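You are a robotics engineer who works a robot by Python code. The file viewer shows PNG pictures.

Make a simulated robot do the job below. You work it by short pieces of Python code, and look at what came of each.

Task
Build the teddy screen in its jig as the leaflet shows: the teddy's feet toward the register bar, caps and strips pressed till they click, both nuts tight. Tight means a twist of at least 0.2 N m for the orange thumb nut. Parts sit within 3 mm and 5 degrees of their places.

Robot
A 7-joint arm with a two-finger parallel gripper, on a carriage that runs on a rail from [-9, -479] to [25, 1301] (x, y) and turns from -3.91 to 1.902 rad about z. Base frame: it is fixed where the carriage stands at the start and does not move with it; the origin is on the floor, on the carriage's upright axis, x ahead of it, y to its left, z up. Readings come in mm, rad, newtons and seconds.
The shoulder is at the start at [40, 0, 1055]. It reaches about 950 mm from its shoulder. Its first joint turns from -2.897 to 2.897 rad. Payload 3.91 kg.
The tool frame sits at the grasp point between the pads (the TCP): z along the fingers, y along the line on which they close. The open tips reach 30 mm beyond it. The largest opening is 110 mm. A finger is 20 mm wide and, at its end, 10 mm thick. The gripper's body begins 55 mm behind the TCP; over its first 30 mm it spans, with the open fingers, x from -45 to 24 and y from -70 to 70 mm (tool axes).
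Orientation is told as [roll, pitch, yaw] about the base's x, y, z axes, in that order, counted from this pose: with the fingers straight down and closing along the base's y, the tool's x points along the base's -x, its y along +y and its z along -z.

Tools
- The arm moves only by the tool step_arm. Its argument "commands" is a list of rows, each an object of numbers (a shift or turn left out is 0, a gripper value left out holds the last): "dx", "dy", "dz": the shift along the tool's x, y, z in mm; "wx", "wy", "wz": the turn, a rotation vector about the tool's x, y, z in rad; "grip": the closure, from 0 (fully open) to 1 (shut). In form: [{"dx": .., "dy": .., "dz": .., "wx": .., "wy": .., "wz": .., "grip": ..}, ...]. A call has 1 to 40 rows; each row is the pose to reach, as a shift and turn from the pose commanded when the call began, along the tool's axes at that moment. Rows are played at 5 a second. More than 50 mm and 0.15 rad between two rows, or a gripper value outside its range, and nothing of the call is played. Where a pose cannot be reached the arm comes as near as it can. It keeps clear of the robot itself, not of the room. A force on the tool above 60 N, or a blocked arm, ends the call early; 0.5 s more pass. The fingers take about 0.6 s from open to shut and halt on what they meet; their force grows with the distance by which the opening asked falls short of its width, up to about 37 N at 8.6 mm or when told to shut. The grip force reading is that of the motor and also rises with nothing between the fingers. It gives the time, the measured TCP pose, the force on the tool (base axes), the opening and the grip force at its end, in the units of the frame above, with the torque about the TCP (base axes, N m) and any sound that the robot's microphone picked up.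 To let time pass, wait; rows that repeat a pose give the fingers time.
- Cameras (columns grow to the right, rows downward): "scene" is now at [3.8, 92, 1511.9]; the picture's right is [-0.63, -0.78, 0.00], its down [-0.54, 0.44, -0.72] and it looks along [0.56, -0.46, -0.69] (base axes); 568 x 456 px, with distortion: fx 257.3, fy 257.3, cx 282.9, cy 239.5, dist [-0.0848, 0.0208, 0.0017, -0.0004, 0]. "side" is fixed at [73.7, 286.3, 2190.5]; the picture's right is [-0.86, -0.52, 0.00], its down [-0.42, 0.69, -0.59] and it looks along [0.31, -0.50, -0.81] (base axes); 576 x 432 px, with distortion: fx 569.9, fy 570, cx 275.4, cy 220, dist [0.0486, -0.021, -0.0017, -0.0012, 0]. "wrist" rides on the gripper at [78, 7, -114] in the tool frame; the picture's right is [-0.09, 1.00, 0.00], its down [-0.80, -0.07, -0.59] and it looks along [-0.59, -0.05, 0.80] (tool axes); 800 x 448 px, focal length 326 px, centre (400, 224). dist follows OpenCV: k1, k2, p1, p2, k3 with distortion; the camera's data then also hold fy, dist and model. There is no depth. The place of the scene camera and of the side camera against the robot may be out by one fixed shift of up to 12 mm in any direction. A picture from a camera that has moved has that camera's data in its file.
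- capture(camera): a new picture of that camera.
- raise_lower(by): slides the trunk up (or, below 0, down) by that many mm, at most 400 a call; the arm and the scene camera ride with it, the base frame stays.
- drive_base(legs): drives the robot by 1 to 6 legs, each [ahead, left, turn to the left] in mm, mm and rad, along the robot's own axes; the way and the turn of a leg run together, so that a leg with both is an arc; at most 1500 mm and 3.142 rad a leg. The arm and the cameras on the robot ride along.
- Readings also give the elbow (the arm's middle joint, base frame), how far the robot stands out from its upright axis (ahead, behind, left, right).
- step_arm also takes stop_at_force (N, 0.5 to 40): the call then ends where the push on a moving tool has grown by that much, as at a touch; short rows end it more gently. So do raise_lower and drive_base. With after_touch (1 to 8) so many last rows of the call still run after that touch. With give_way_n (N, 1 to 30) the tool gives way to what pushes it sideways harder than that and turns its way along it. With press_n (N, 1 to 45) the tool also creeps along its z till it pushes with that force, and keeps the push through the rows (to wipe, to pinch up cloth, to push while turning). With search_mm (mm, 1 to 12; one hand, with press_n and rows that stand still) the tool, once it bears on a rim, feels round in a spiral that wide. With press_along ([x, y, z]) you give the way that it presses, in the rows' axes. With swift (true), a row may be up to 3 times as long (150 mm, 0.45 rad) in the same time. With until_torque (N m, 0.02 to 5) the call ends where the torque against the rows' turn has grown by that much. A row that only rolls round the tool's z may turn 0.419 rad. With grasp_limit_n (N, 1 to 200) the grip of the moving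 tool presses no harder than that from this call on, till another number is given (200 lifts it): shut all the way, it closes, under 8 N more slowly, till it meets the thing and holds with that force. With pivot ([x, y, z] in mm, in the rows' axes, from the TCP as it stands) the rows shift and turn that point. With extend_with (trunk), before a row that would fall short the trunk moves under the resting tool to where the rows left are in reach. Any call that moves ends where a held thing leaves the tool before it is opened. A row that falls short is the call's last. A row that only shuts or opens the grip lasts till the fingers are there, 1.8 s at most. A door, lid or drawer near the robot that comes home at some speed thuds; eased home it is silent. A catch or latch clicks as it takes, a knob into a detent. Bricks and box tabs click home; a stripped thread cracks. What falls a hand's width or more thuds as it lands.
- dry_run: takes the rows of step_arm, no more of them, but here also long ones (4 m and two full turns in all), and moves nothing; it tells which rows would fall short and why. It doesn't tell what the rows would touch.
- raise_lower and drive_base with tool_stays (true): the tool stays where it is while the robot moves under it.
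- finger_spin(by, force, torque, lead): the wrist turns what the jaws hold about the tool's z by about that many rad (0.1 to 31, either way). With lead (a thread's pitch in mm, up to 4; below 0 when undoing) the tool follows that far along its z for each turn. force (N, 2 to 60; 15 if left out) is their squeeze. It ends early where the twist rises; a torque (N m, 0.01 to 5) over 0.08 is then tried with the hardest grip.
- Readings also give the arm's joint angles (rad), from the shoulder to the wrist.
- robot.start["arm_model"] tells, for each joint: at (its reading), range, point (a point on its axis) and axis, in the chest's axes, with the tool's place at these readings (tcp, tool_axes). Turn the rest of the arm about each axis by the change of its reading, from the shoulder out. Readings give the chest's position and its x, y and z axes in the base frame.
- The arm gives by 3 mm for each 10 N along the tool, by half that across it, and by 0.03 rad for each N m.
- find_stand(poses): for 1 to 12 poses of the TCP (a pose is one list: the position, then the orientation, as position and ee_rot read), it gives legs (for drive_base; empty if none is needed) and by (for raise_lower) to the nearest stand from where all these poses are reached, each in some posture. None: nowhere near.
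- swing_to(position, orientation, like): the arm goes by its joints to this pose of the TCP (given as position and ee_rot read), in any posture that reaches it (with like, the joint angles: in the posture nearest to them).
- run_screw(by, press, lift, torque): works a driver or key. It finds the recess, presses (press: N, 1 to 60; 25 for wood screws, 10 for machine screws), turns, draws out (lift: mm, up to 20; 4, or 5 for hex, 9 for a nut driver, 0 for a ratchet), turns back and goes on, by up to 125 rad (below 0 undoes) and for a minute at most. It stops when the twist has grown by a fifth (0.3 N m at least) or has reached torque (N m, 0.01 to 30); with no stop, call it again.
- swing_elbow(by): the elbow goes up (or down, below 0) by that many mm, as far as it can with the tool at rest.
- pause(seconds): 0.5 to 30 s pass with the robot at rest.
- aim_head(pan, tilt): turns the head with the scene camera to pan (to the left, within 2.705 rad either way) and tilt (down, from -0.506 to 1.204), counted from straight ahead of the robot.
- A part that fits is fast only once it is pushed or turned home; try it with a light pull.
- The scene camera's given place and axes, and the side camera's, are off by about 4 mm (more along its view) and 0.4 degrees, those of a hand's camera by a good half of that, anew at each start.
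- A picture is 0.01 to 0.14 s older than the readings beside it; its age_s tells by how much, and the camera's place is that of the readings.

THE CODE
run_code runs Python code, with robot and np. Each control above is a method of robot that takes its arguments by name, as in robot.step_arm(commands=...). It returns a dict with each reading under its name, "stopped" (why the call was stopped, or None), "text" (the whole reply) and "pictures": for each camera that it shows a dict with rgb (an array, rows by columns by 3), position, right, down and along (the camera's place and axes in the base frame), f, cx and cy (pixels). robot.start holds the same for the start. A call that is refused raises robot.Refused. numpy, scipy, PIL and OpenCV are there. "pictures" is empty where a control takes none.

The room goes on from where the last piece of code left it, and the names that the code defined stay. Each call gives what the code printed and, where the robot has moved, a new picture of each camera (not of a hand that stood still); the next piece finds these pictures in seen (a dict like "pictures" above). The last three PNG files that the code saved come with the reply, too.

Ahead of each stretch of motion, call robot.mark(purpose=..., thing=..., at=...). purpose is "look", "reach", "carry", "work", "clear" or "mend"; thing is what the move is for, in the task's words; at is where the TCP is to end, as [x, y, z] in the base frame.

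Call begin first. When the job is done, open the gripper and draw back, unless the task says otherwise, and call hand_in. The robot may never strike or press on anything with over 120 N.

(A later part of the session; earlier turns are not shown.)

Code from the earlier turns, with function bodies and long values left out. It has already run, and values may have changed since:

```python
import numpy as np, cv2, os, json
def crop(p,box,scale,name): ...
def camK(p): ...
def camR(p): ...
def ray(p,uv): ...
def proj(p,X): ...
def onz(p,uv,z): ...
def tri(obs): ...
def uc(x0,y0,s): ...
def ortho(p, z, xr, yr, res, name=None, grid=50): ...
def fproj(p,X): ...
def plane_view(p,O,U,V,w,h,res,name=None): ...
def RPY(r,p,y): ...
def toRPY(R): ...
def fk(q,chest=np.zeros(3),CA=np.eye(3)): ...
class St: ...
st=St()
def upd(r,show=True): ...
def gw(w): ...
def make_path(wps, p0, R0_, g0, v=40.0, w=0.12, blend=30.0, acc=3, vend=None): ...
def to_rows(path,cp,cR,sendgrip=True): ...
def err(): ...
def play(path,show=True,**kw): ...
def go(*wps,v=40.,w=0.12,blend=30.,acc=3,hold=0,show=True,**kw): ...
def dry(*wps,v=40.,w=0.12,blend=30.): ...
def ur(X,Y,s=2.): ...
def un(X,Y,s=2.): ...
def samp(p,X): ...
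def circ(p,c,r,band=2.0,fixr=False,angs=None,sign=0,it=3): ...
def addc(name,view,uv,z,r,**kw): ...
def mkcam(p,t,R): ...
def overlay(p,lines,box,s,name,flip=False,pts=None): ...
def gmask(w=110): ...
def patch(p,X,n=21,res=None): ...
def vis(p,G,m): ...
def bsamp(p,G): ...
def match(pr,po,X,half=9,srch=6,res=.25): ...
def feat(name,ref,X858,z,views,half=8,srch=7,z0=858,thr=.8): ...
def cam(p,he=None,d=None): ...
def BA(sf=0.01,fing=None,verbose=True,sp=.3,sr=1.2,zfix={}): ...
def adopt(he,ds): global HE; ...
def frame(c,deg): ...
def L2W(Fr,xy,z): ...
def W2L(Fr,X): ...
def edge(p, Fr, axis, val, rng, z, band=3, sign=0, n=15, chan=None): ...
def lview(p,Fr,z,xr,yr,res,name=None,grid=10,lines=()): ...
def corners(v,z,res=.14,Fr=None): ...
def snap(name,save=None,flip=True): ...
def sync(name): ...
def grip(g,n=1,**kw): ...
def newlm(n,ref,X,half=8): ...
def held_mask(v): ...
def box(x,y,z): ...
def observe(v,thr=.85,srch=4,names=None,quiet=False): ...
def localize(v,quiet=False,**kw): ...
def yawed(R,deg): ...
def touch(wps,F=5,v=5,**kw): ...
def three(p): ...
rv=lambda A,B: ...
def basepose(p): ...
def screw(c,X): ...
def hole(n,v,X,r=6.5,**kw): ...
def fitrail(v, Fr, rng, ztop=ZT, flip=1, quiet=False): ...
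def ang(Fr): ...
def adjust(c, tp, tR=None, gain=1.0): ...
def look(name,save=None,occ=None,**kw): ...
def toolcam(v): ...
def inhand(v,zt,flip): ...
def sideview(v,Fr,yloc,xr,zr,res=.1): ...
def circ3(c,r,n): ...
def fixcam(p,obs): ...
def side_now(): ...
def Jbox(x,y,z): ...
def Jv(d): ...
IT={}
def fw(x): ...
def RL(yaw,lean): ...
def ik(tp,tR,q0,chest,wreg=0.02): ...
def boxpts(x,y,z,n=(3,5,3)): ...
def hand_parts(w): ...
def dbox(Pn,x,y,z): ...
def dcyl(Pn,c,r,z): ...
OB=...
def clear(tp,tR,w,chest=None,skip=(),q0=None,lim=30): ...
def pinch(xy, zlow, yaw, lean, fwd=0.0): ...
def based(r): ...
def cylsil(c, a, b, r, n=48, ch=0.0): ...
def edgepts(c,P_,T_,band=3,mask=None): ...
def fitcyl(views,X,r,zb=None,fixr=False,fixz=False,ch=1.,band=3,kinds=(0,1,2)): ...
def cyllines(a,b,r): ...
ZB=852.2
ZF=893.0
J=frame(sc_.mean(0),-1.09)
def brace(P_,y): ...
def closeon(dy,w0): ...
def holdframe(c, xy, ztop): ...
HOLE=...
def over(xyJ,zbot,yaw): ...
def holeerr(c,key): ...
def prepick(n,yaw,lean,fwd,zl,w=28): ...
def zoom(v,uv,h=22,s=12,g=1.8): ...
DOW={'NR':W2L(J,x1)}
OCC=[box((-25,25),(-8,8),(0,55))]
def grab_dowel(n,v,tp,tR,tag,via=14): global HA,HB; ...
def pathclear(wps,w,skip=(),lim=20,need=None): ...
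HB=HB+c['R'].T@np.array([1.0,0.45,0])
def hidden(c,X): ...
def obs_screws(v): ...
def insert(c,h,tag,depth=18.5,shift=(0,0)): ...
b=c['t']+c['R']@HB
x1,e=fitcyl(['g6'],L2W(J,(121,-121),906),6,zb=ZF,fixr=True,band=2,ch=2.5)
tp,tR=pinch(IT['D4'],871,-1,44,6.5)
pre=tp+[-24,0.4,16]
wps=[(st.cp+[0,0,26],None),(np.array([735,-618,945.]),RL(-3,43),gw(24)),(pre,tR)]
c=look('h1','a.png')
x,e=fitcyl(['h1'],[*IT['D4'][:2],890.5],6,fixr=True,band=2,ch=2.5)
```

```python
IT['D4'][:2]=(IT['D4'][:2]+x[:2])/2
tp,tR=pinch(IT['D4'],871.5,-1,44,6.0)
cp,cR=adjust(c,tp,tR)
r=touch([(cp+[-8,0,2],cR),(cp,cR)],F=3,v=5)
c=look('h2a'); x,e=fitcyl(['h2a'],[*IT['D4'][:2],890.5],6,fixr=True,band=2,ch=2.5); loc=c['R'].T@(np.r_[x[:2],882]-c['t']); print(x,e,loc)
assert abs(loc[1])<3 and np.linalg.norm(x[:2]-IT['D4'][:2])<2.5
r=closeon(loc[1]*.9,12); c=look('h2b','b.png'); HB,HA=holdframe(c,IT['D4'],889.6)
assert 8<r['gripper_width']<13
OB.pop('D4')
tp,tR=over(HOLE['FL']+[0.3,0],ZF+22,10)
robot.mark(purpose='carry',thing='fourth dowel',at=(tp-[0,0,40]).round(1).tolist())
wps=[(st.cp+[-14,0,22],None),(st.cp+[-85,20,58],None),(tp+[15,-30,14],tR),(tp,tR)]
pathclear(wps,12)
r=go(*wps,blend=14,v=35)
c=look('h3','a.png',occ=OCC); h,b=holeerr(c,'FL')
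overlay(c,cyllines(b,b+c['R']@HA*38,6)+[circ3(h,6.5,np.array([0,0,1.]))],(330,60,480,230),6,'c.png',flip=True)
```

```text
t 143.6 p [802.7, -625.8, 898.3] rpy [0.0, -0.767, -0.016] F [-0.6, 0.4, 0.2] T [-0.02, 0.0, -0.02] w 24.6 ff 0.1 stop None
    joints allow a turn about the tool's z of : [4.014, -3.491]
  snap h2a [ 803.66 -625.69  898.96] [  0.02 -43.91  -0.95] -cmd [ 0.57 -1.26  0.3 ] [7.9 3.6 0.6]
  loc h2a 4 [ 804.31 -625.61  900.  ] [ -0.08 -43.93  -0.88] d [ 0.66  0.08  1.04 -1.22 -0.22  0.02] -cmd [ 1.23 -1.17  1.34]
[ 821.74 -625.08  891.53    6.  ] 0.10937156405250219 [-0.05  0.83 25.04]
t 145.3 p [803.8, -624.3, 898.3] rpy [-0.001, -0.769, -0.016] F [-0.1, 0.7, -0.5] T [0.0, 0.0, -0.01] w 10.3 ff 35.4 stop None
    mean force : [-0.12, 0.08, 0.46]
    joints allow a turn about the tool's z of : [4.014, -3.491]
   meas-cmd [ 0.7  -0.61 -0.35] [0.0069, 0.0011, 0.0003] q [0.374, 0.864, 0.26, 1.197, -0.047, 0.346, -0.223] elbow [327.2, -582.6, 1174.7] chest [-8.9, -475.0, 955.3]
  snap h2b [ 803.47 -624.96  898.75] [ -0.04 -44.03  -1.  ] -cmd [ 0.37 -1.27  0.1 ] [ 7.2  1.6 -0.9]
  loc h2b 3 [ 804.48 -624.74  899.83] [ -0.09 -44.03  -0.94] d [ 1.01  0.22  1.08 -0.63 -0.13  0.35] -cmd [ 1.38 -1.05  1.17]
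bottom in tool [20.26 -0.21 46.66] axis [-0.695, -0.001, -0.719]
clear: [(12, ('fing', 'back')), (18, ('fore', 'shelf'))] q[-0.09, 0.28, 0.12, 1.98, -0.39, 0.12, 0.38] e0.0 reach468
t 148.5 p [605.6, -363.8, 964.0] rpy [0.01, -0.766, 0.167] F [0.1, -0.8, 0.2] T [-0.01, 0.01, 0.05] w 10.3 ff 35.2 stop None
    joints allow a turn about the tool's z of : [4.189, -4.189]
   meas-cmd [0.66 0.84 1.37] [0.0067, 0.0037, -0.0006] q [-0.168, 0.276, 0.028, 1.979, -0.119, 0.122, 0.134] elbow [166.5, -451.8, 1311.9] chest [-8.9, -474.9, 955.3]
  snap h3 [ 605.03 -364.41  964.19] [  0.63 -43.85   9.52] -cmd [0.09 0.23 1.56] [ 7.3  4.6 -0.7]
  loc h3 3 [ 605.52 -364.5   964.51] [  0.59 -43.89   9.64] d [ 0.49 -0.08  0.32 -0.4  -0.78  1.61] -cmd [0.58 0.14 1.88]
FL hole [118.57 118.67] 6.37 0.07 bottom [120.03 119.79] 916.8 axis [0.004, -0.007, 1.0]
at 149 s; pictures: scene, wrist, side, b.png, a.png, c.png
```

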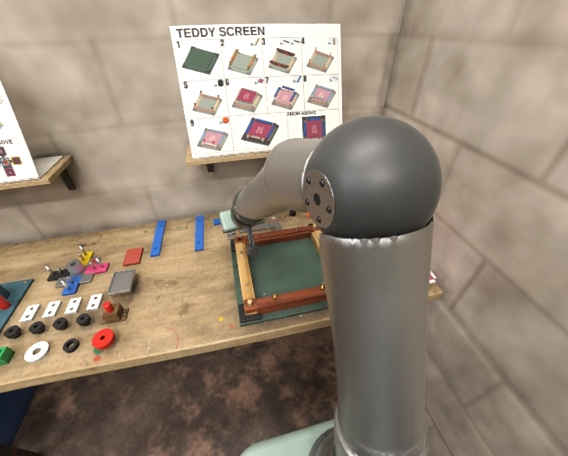

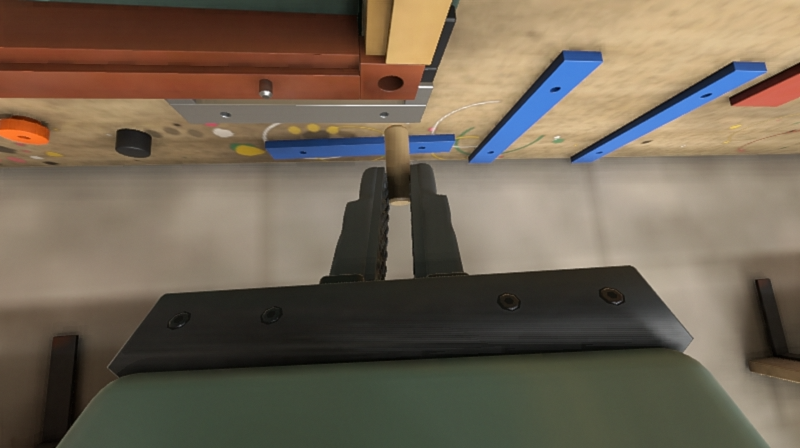

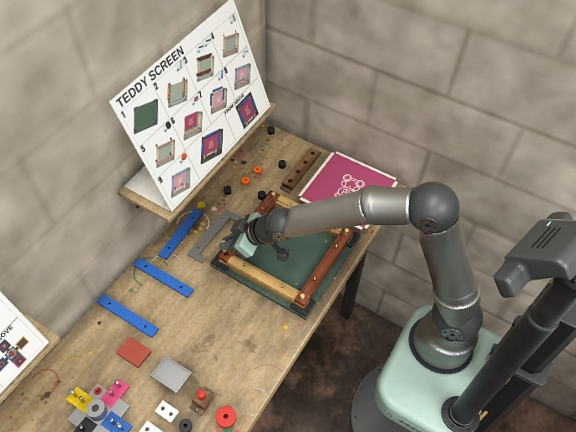

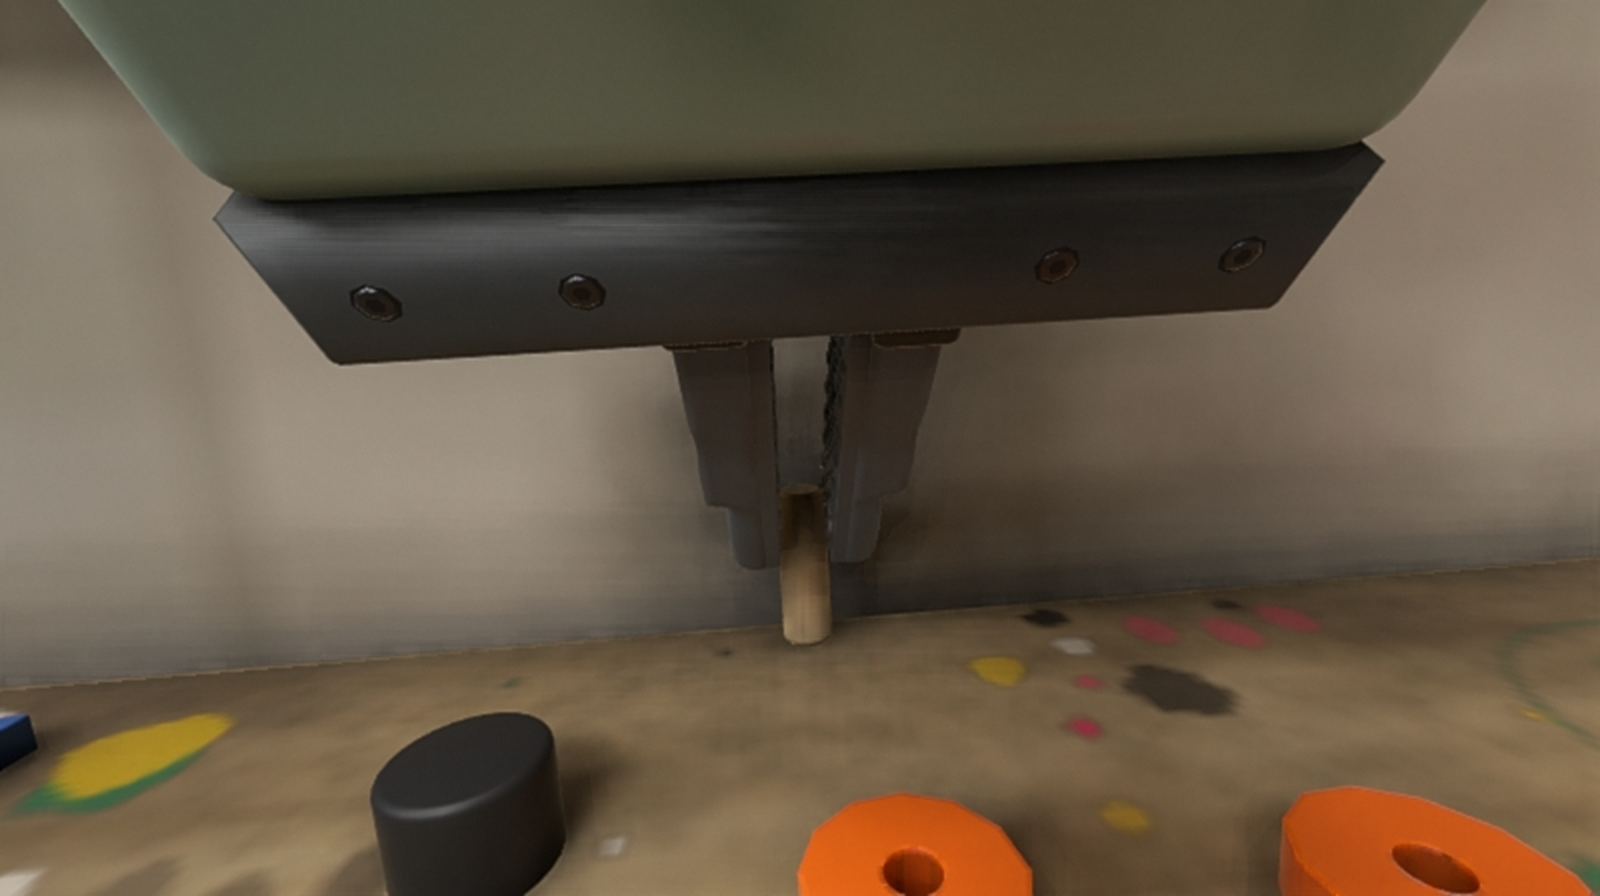

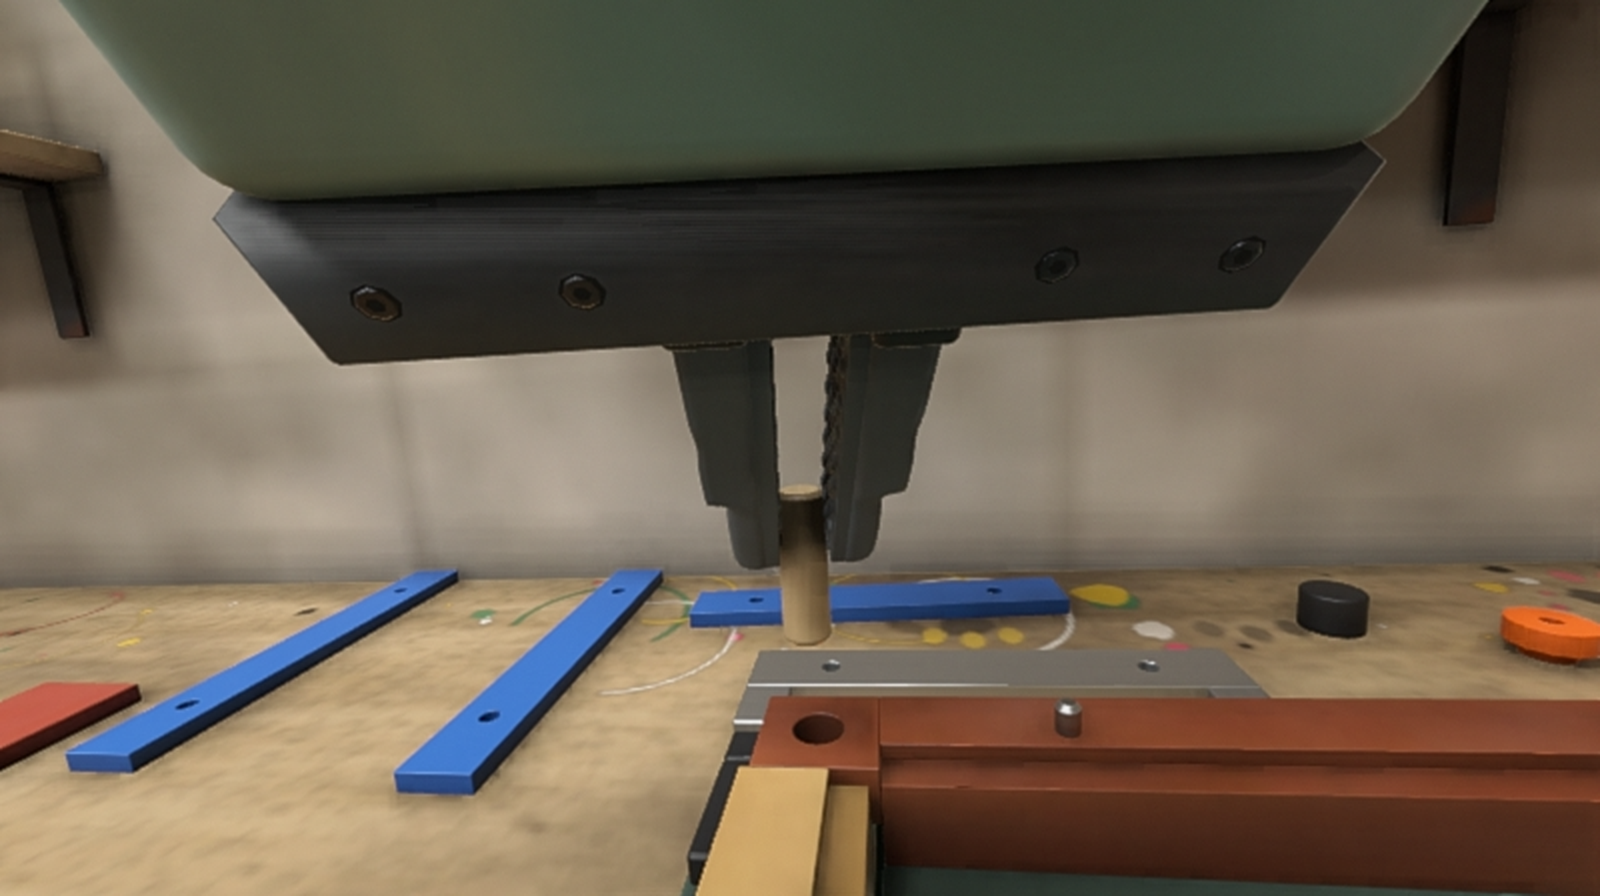

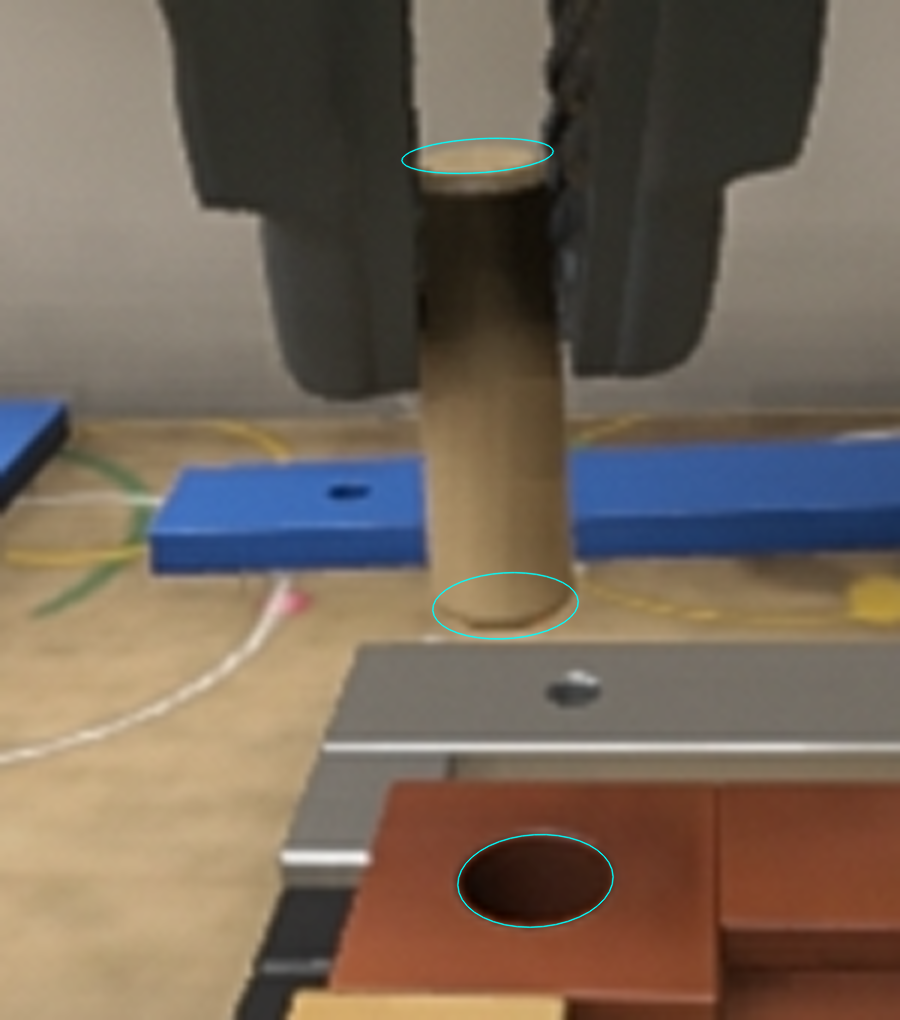

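```python
import inspect
r,b=insert(c,h,'h4',depth=17.5,shift=(0.2,1.8))
```

```text
t 149.7 p [603.6, -366.7, 946.6] rpy [0.009, -0.764, 0.167] F [-0.3, -1.0, -0.2] T [0.02, 0.05, -0.01] w 10.3 ff 35.0 stop None
    joints allow a turn about the tool's z of : [4.189, -4.189]
   meas-cmd [ 0.14 -0.96  1.81] [0.0056, 0.0056, -0.0013] q [-0.182, 0.3, 0.01, 2.002, -0.124, 0.075, 0.14] elbow [177.3, -446.8, 1309.5] chest [-8.8, -474.9, 955.3]
  snap h4a [ 603.59 -365.95  946.01] [  0.58 -43.81   9.55] -cmd [ 0.13 -0.21  1.23] [ 6.5  5.  -0.9]
  loc h4a 3 [ 604.16 -365.88  946.43] [  0.55 -43.86   9.66] d [ 0.57  0.06  0.41 -0.16 -0.88  1.76] -cmd [ 0.7  -0.14  1.64]
[118.68 118.36] 898.7488140030573 [118.57 118.67]
t 151.3 p [602.9, -364.8, 927.1] rpy [0.011, -0.767, 0.167] F [-0.7, 1.1, 4.7] T [0.01, -0.06, 0.01] w 10.3 ff 35.2 stop None
    joints allow a turn about the tool's z of : [5.76, -5.76]
  snap h4b [ 603.02 -364.93  925.45] [  0.66 -43.96   9.54] -cmd [-0.59 -1.21  3.91] [ 8.   2.7 -0. ]
  loc h4b 3 [ 603.4  -364.53  926.  ] [  0.68 -43.95   9.48] d [ 0.37  0.4   0.56  0.2   0.27 -0.81] -cmd [-0.22 -0.81  4.46]
bottom [117.96 119.75] 878.351425917565
at 151 s; pictures: scene, wrist, side, a.png
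```

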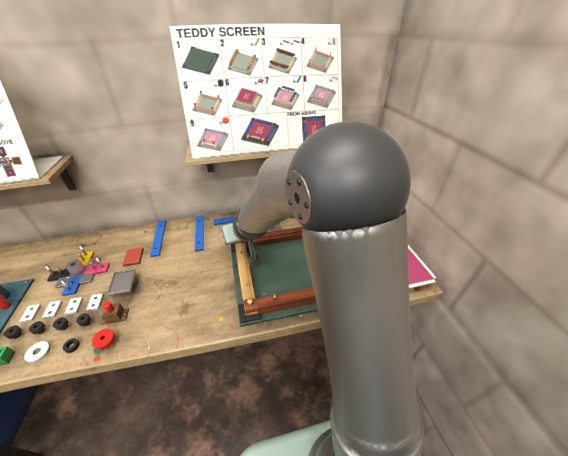

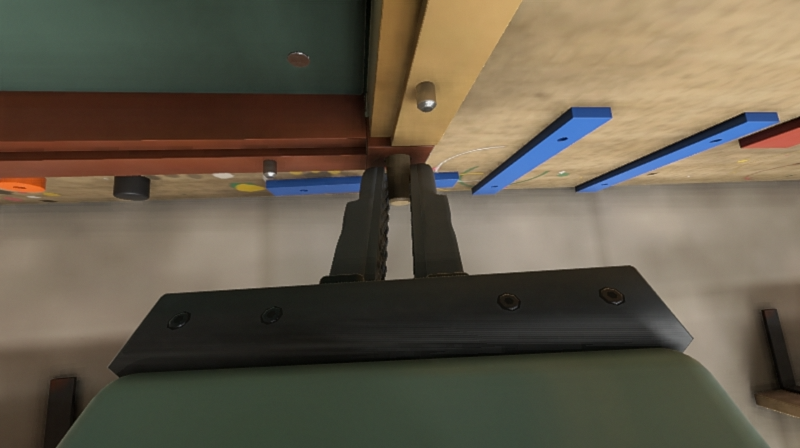

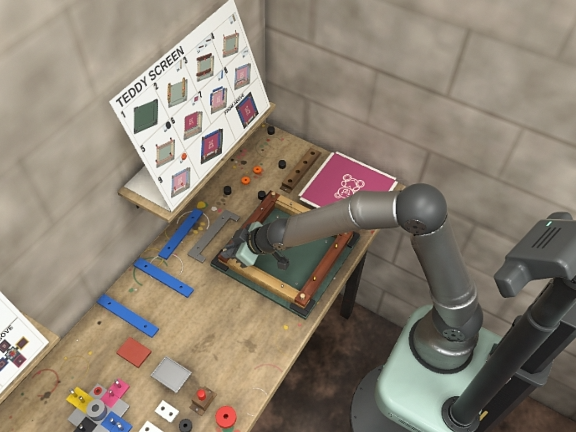

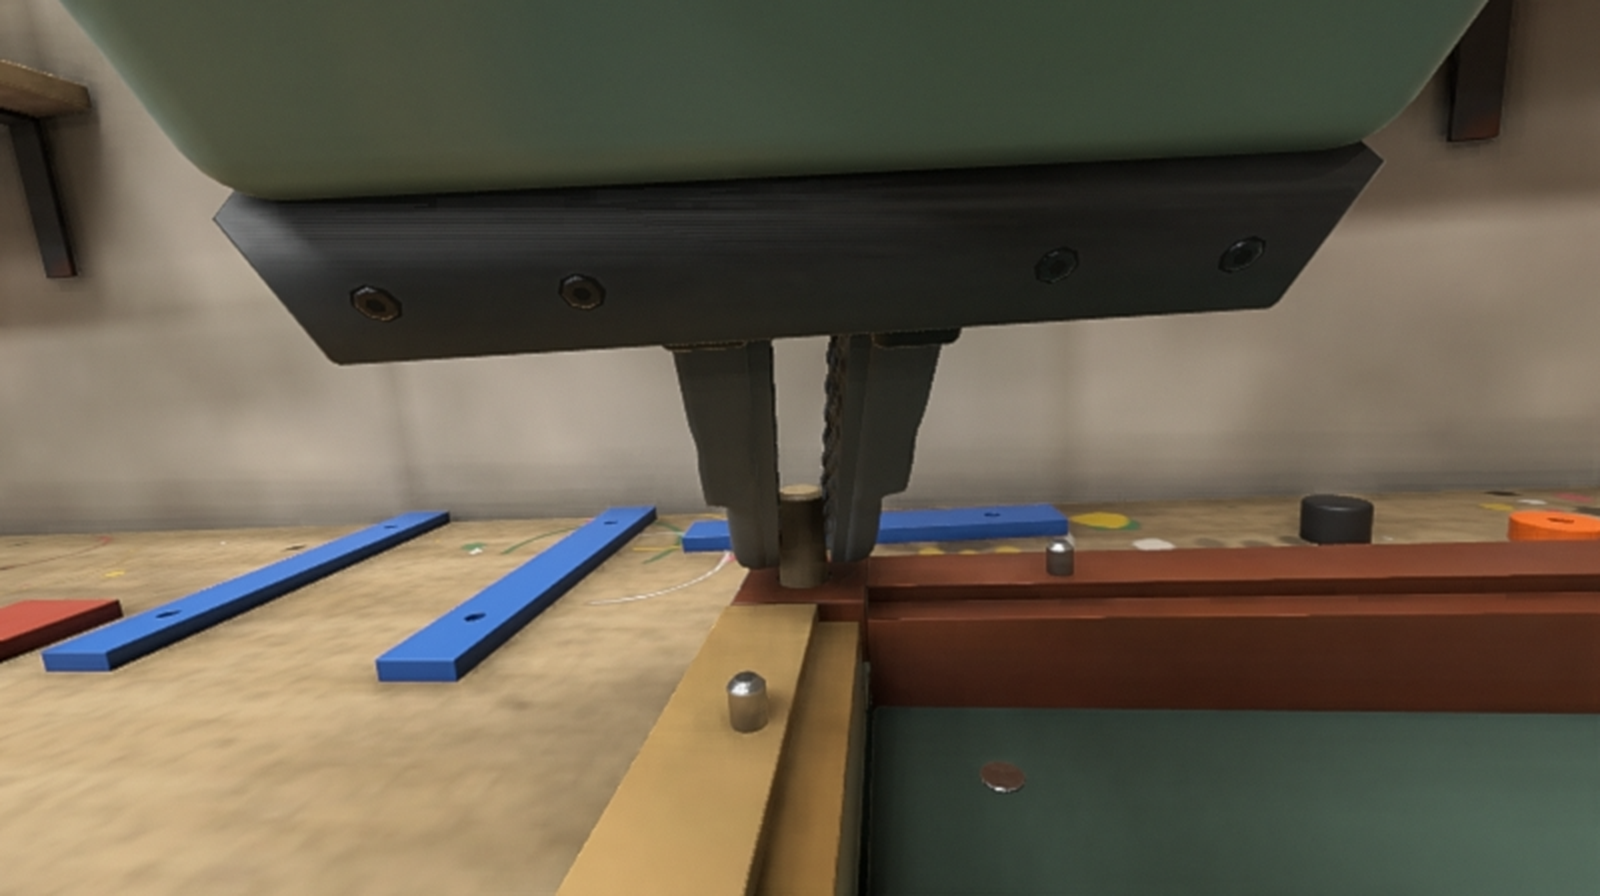

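```python
robot.mark(purpose='work',thing='dowel',at=(st.p+[1,1,-3]).round(1).tolist())
s=Jv((1.1,1.6,0))
r=touch([(st.cp+s*.6+[0,0,.3],None),(st.cp+s+[0,0,-.3],None),(st.cp+s+[0,0,-.8],None)],F=7,v=1)
c=look('h5','a.png',occ=OCC); b=c['t']+c['R']@HB; print('bottom',W2L(J,b),b[2])
```

```text
t 152.8 p [603.9, -362.6, 921.0] rpy [0.003, -0.769, 0.171] F [-1.6, -0.7, 0.3] T [0.0, 0.03, -0.02] w 10.3 ff 35.2 stop None
    joints allow a turn about the tool's z of : [5.76, -5.76]
  snap h5 [ 604.63 -362.73  920.91] [  0.23 -44.07   9.79] -cmd [-0.11 -0.59  0.17] [ 2.9 -0.2 -0.9]
  loc h5 1 [ 605.06 -362.78  921.62] [  0.21 -44.08   9.81] d [ 0.42 -0.05  0.71 -0.19 -0.06  0.13] -cmd [ 0.31 -0.63  0.88]
bottom [119.74 121.28] 874.0044560633127
at 153 s; pictures: scene, wrist, side, a.png
```

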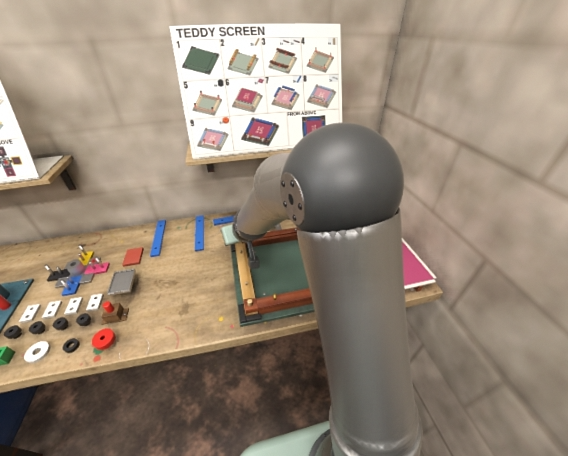

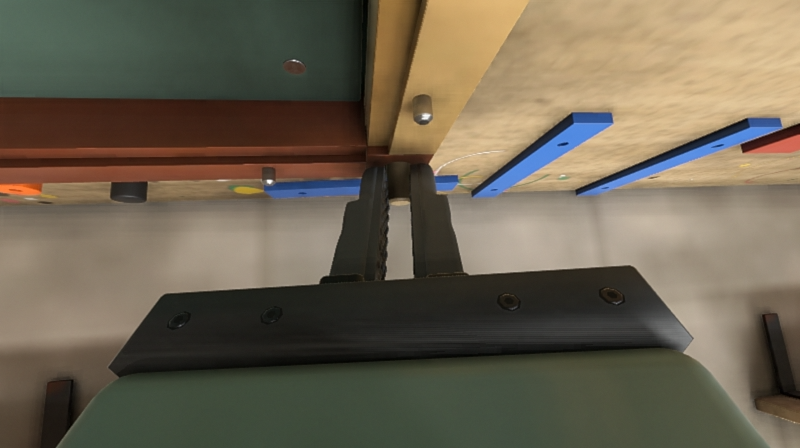

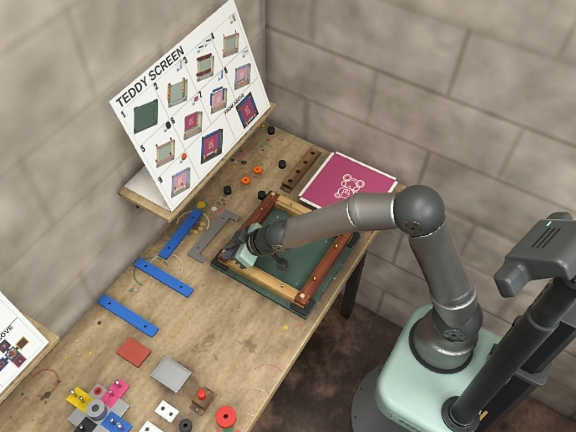

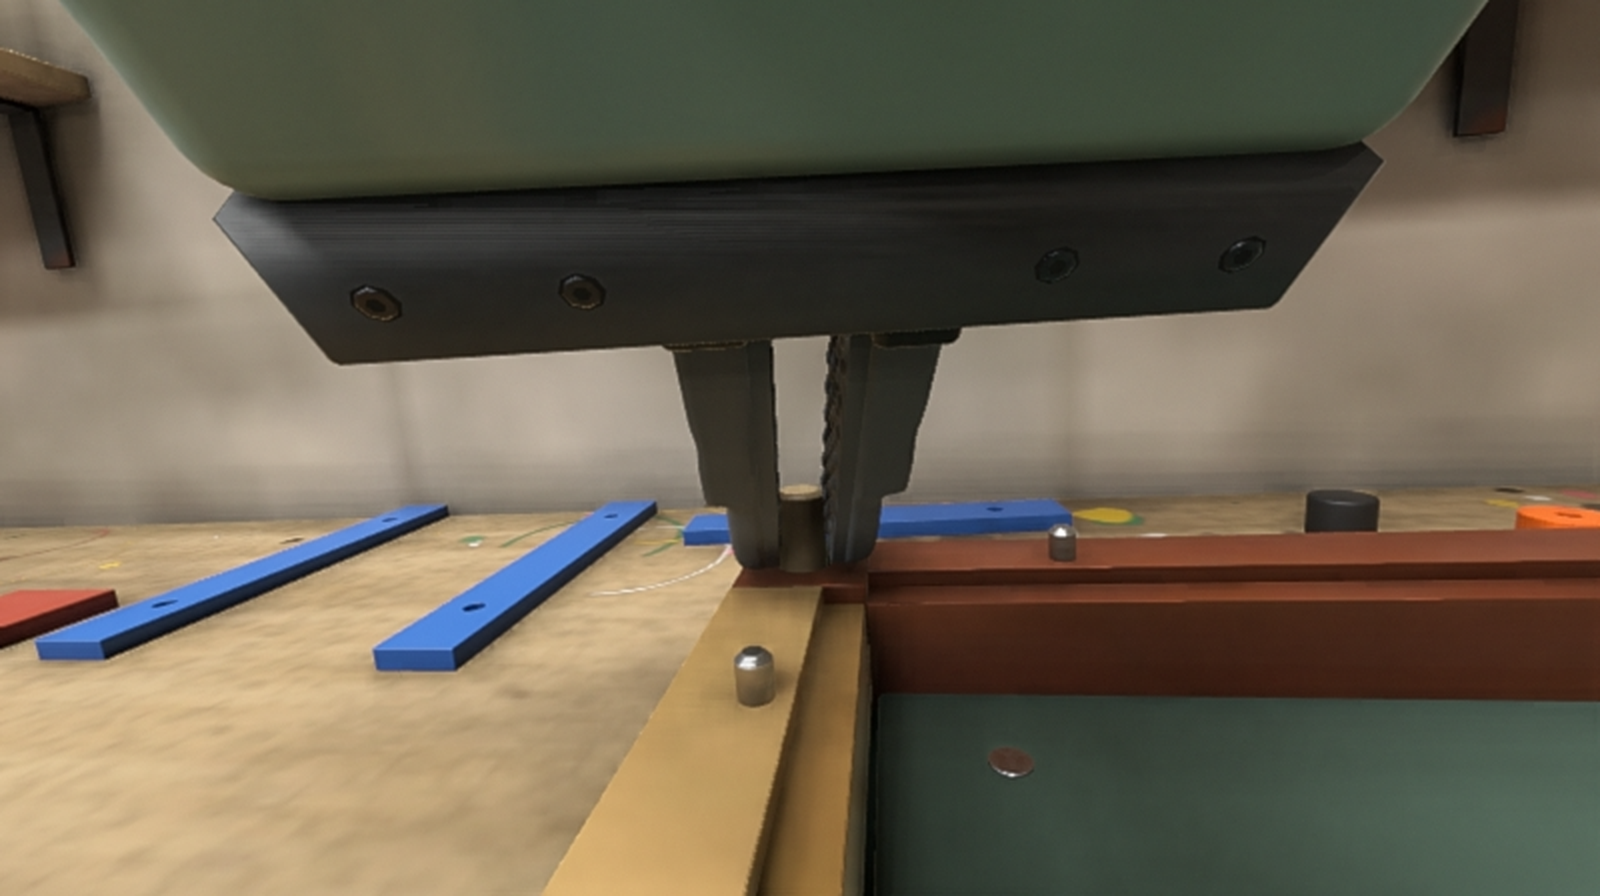

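```python
OB['dFL']=lambda P_:dcyl(P_,np.array([119.5,121.]),6,906)
OB['steel']=lambda P_:np.min([dcyl(P_,np.array(q,float),3,902) for q in [(120,60),(120,-60),(60,120),(-60,120),(60,-120),(-60,-120)]],0)
tp,tR,pre=prepick('C3',-1,34,4,856)
print(tp,pre)
print(clear(tp,tR,38,np.array(st.r['chest position']),skip=('C3',),q0=np.array(st.r['joint angles'])))
wps=[(st.cp+[0,0,.5],None,gw(22)),(st.cp+[-4,0,34],None,gw(36)),(pre+[-30,40,42],tR,gw(38)),(pre,tR,gw(38))]
pathclear(wps,None,skip=())
dry(*wps)
```

```text
[ 748.7  -570.46  884.8 ] [ 741.99 -570.35  918.75]
([(4, 'fing', 'bench'), (14, 'fing', 'N1'), (16, 'cam', 'steel'), (19, 'cam', 'frame'), (24, 'cam', 'dFR')], 'q[0.17, 0.74, 0.02, 1.38, 0.15, 0.44, -0.26] e0.0 reach618')
clear: [(7, ('fing', 'dFL')), (11, ('fing', 'frame')), (16, ('fore', 'shelf')), (19, ('wrist', 'shelf'))] q[0.17, 0.68, 0.03, 1.38, 0.12, 0.49, -0.23] e0.0 reach618
11 every row is in reach
at 153 s; pictures: scene, wrist, side
```

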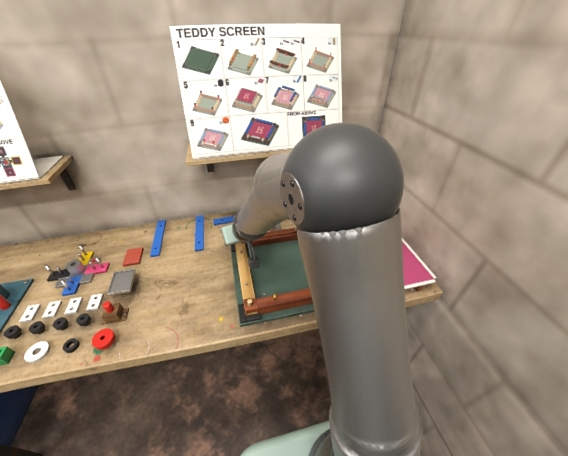

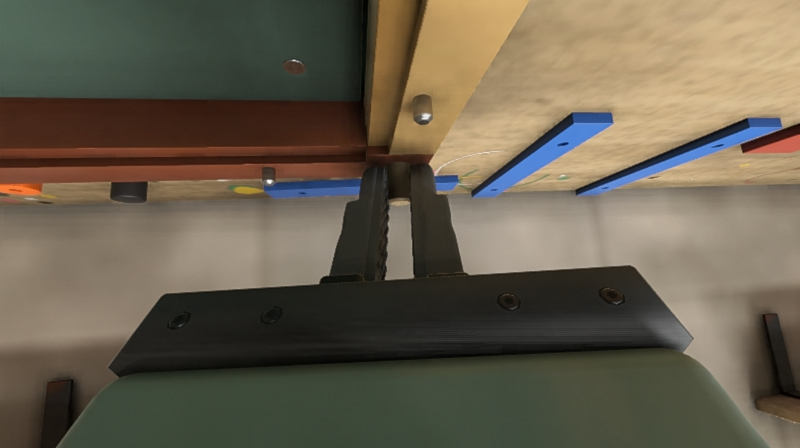

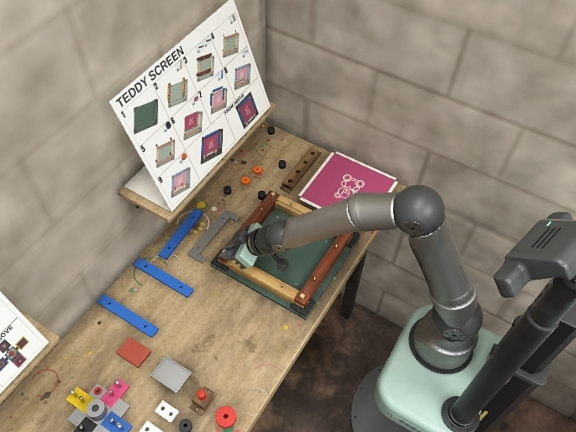

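```python
robot.mark(purpose='clear',thing='dowel',at=(st.p+[-4,0,34]).round(1).tolist())
grip(gw(26))
c=look('h6',occ=OCC)
go((st.cp+[-4,0,36],None,gw(36)),v=25,acc=2)
c=look('h7','b.png',occ=OCC)
x,e=fitcyl(['h7'],L2W(J,(119.5,121),906),6,zb=ZF,fixr=True); print('dFL',W2L(J,x[:3]),x[2],e)
```

```text
t 153.4 p [604.0, -362.6, 921.5] rpy [0.005, -0.769, 0.171] F [0.5, -0.8, -0.6] T [0.02, 0.02, 0.03] w 26.3 ff 0.2 stop None
    mean force : [0.17, -0.24, 0.1]
    joints allow a turn about the tool's z of : [5.76, -5.76]
   meas-cmd [-0.75 -0.46  0.76] [0.0036, 0.0002, -0.0001] q [-0.237, 0.344, -0.045, 2.025, -0.122, 0.003, 0.15] elbow [191.2, -439.7, 1300.2] chest [-8.8, -475.0, 955.3]
  snap h6 [ 604.71 -362.76  921.6 ] [  0.3  -44.09   9.77] -cmd [-0.04 -0.62  0.86] [ 3.8 -0.3 -0.4]
  loc h6 2 [ 605.03 -362.75  922.29] [  0.27 -44.1    9.78] d [ 0.32  0.01  0.69 -0.3  -0.29 -0.22] -cmd [ 0.29 -0.61  1.55]
t 154.7 p [599.4, -363.9, 957.3] rpy [0.005, -0.769, 0.171] F [0.2, -0.4, -0.4] T [0.0, -0.04, 0.03] w 36.1 ff 0.2 stop None
    joints allow a turn about the tool's z of : [4.189, -4.189]
   meas-cmd [-1.35 -1.76  0.56] [0.0036, 0.0002, -0.0001] q [-0.209, 0.276, -0.014, 2.004, -0.12, 0.094, 0.141] elbow [166.6, -445.0, 1311.8] chest [-8.9, -474.9, 955.3]
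  snap h7 [ 599.75 -364.03  957.41] [  0.31 -44.04   9.74] -cmd [-0.99 -1.89  0.67] [ 3.8  0.6 -0.8]
  loc h7 1 [ 600.06 -363.76  958.05] [  0.26 -44.11   9.81] d [ 0.31  0.28  0.64 -0.32 -1.26  0.78] -cmd [-0.68 -1.61  1.31]
dFL [117.55 121.  ] 905.941335143034 0.016701147967958612
at 155 s; pictures: scene, wrist, side, b.png
```

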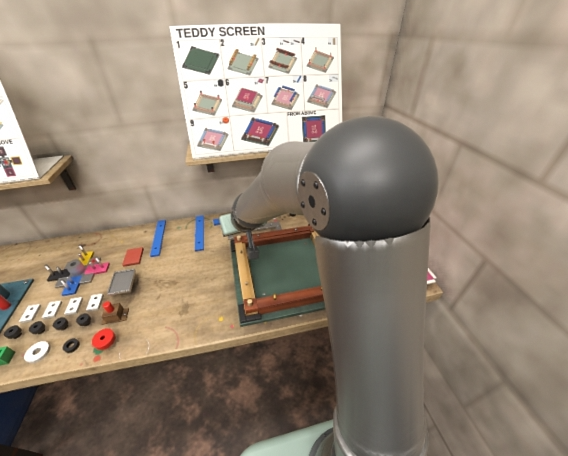

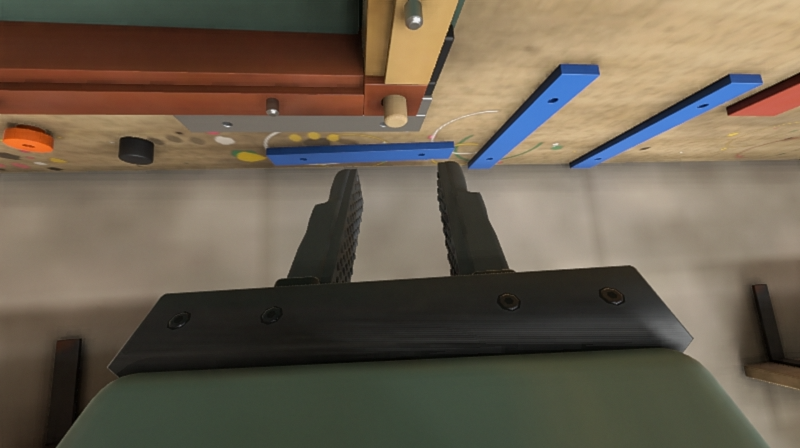

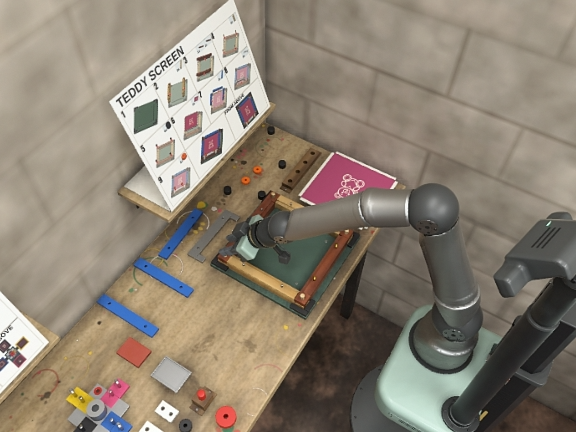

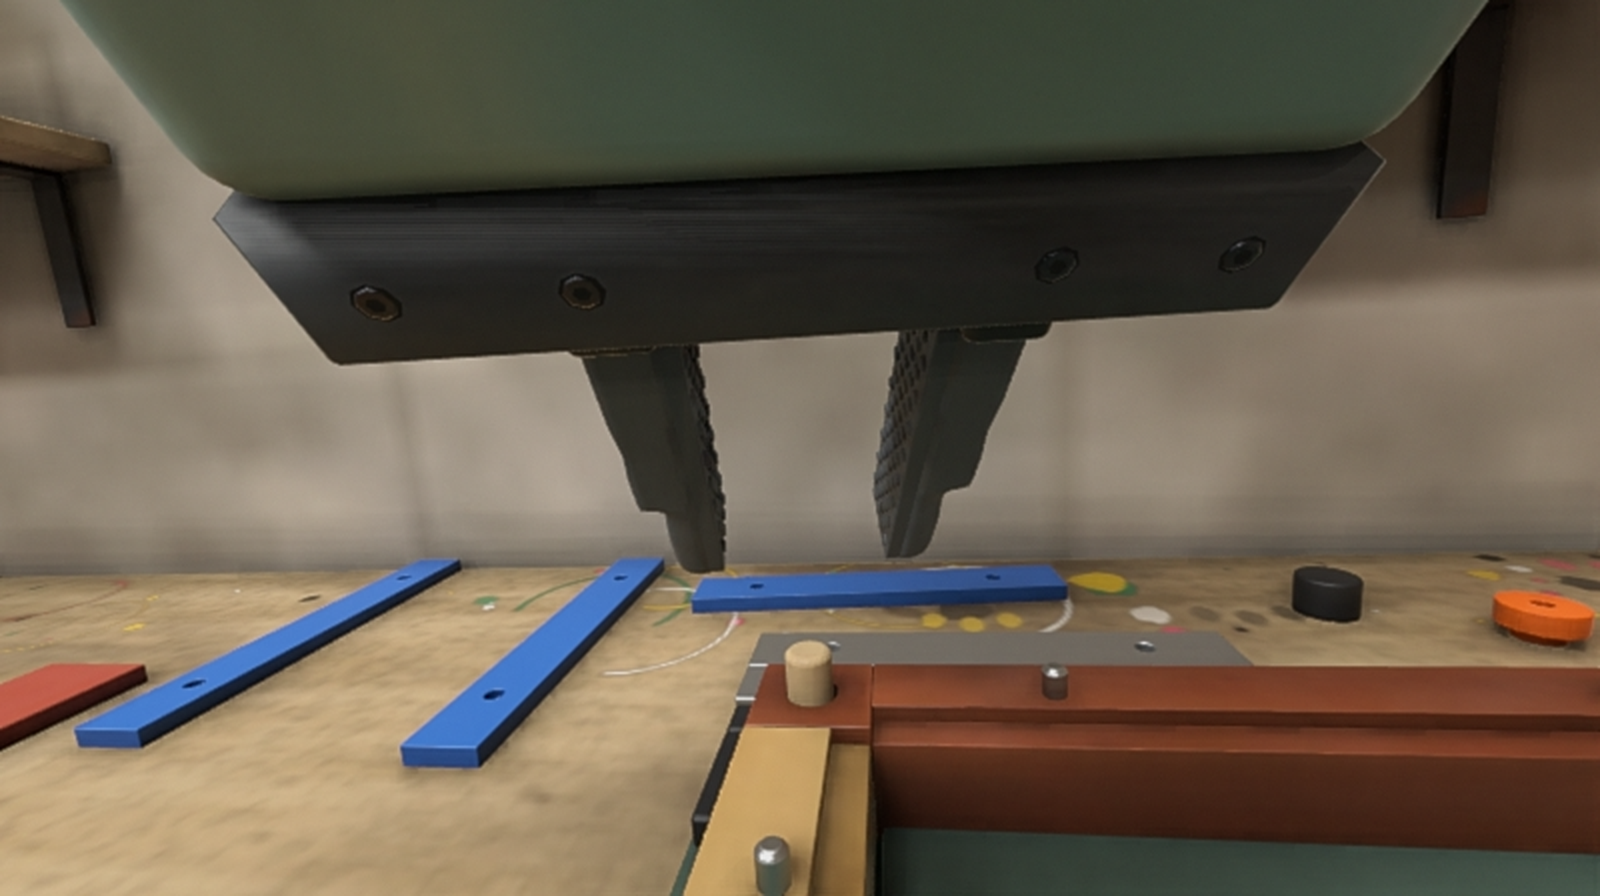

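```python
DT={'FL':np.array([117.6,121.0]),'NR':np.array([-119,-120.7]),'NL':np.array([-121,120.4]),'FR':np.array([121.3,-121.2])}
tp,tR,pre=prepick('C3',-1,35,4,856)
robot.mark(purpose='reach',thing='black cap',at=tp.round(1).tolist())
wps=[(pre+[-40,70,36],tR,gw(38)),(pre,tR,gw(38))]
pathclear(wps,None)
go(*wps)
c=look('i1','a.png',occ=OCC)
x,e=fitcyl(['i1'],IT['C3'],11.5); print(x,e)
x2,e=fitcyl(['i1','h7'],IT['C3'],11.5); print(x2,e)
uv=fproj(c,x[:3])[0]
overlay(c,cyllines((x[0],x[1],ZB),x[:3],x[3]),(uv[0]-70,uv[1]-50,uv[0]+70,uv[1]+40),7,'b.png',flip=True);
```

```text
clear: [(20, ('fore', 'shelf'))] q[0.19, 0.68, 0.04, 1.4, 0.12, 0.46, -0.23] e0.0 reach614
t 157.0 p [740.4, -570.2, 918.0] rpy [0.008, -0.612, -0.021] F [-0.3, 0.4, -0.3] T [0.0, 0.05, 0.02] w 37.3 ff 0.0 stop None
    joints allow a turn about the tool's z of : [3.84, -3.491]
   meas-cmd [-0.92  0.14 -0.5 ] [0.0065, -0.0013, 0.001] q [0.257, 0.681, 0.154, 1.403, -0.007, 0.457, -0.145] elbow [291.4, -539.1, 1226.3] chest [-8.9, -475.0, 955.3]
  snap i1 [ 740.64 -570.04  917.6 ] [  0.48 -35.08  -1.11] -cmd [-0.67  0.3  -0.9 ] [ 6.8 -1.5  2.9]
  loc i1 8 [ 741.41 -570.58  918.47] [  0.35 -35.12  -1.06] d [ 0.77 -0.54  0.86 -1.81 -0.58 -0.41] -cmd [ 0.1  -0.24 -0.03]
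[ 759.22 -570.37  869.93   11.61] 0.0900447776626319
[ 760.04 -570.22  868.5    11.8 ] 0.29712055012969335
at 157 s; pictures: scene, wrist, side, a.png, b.png
```

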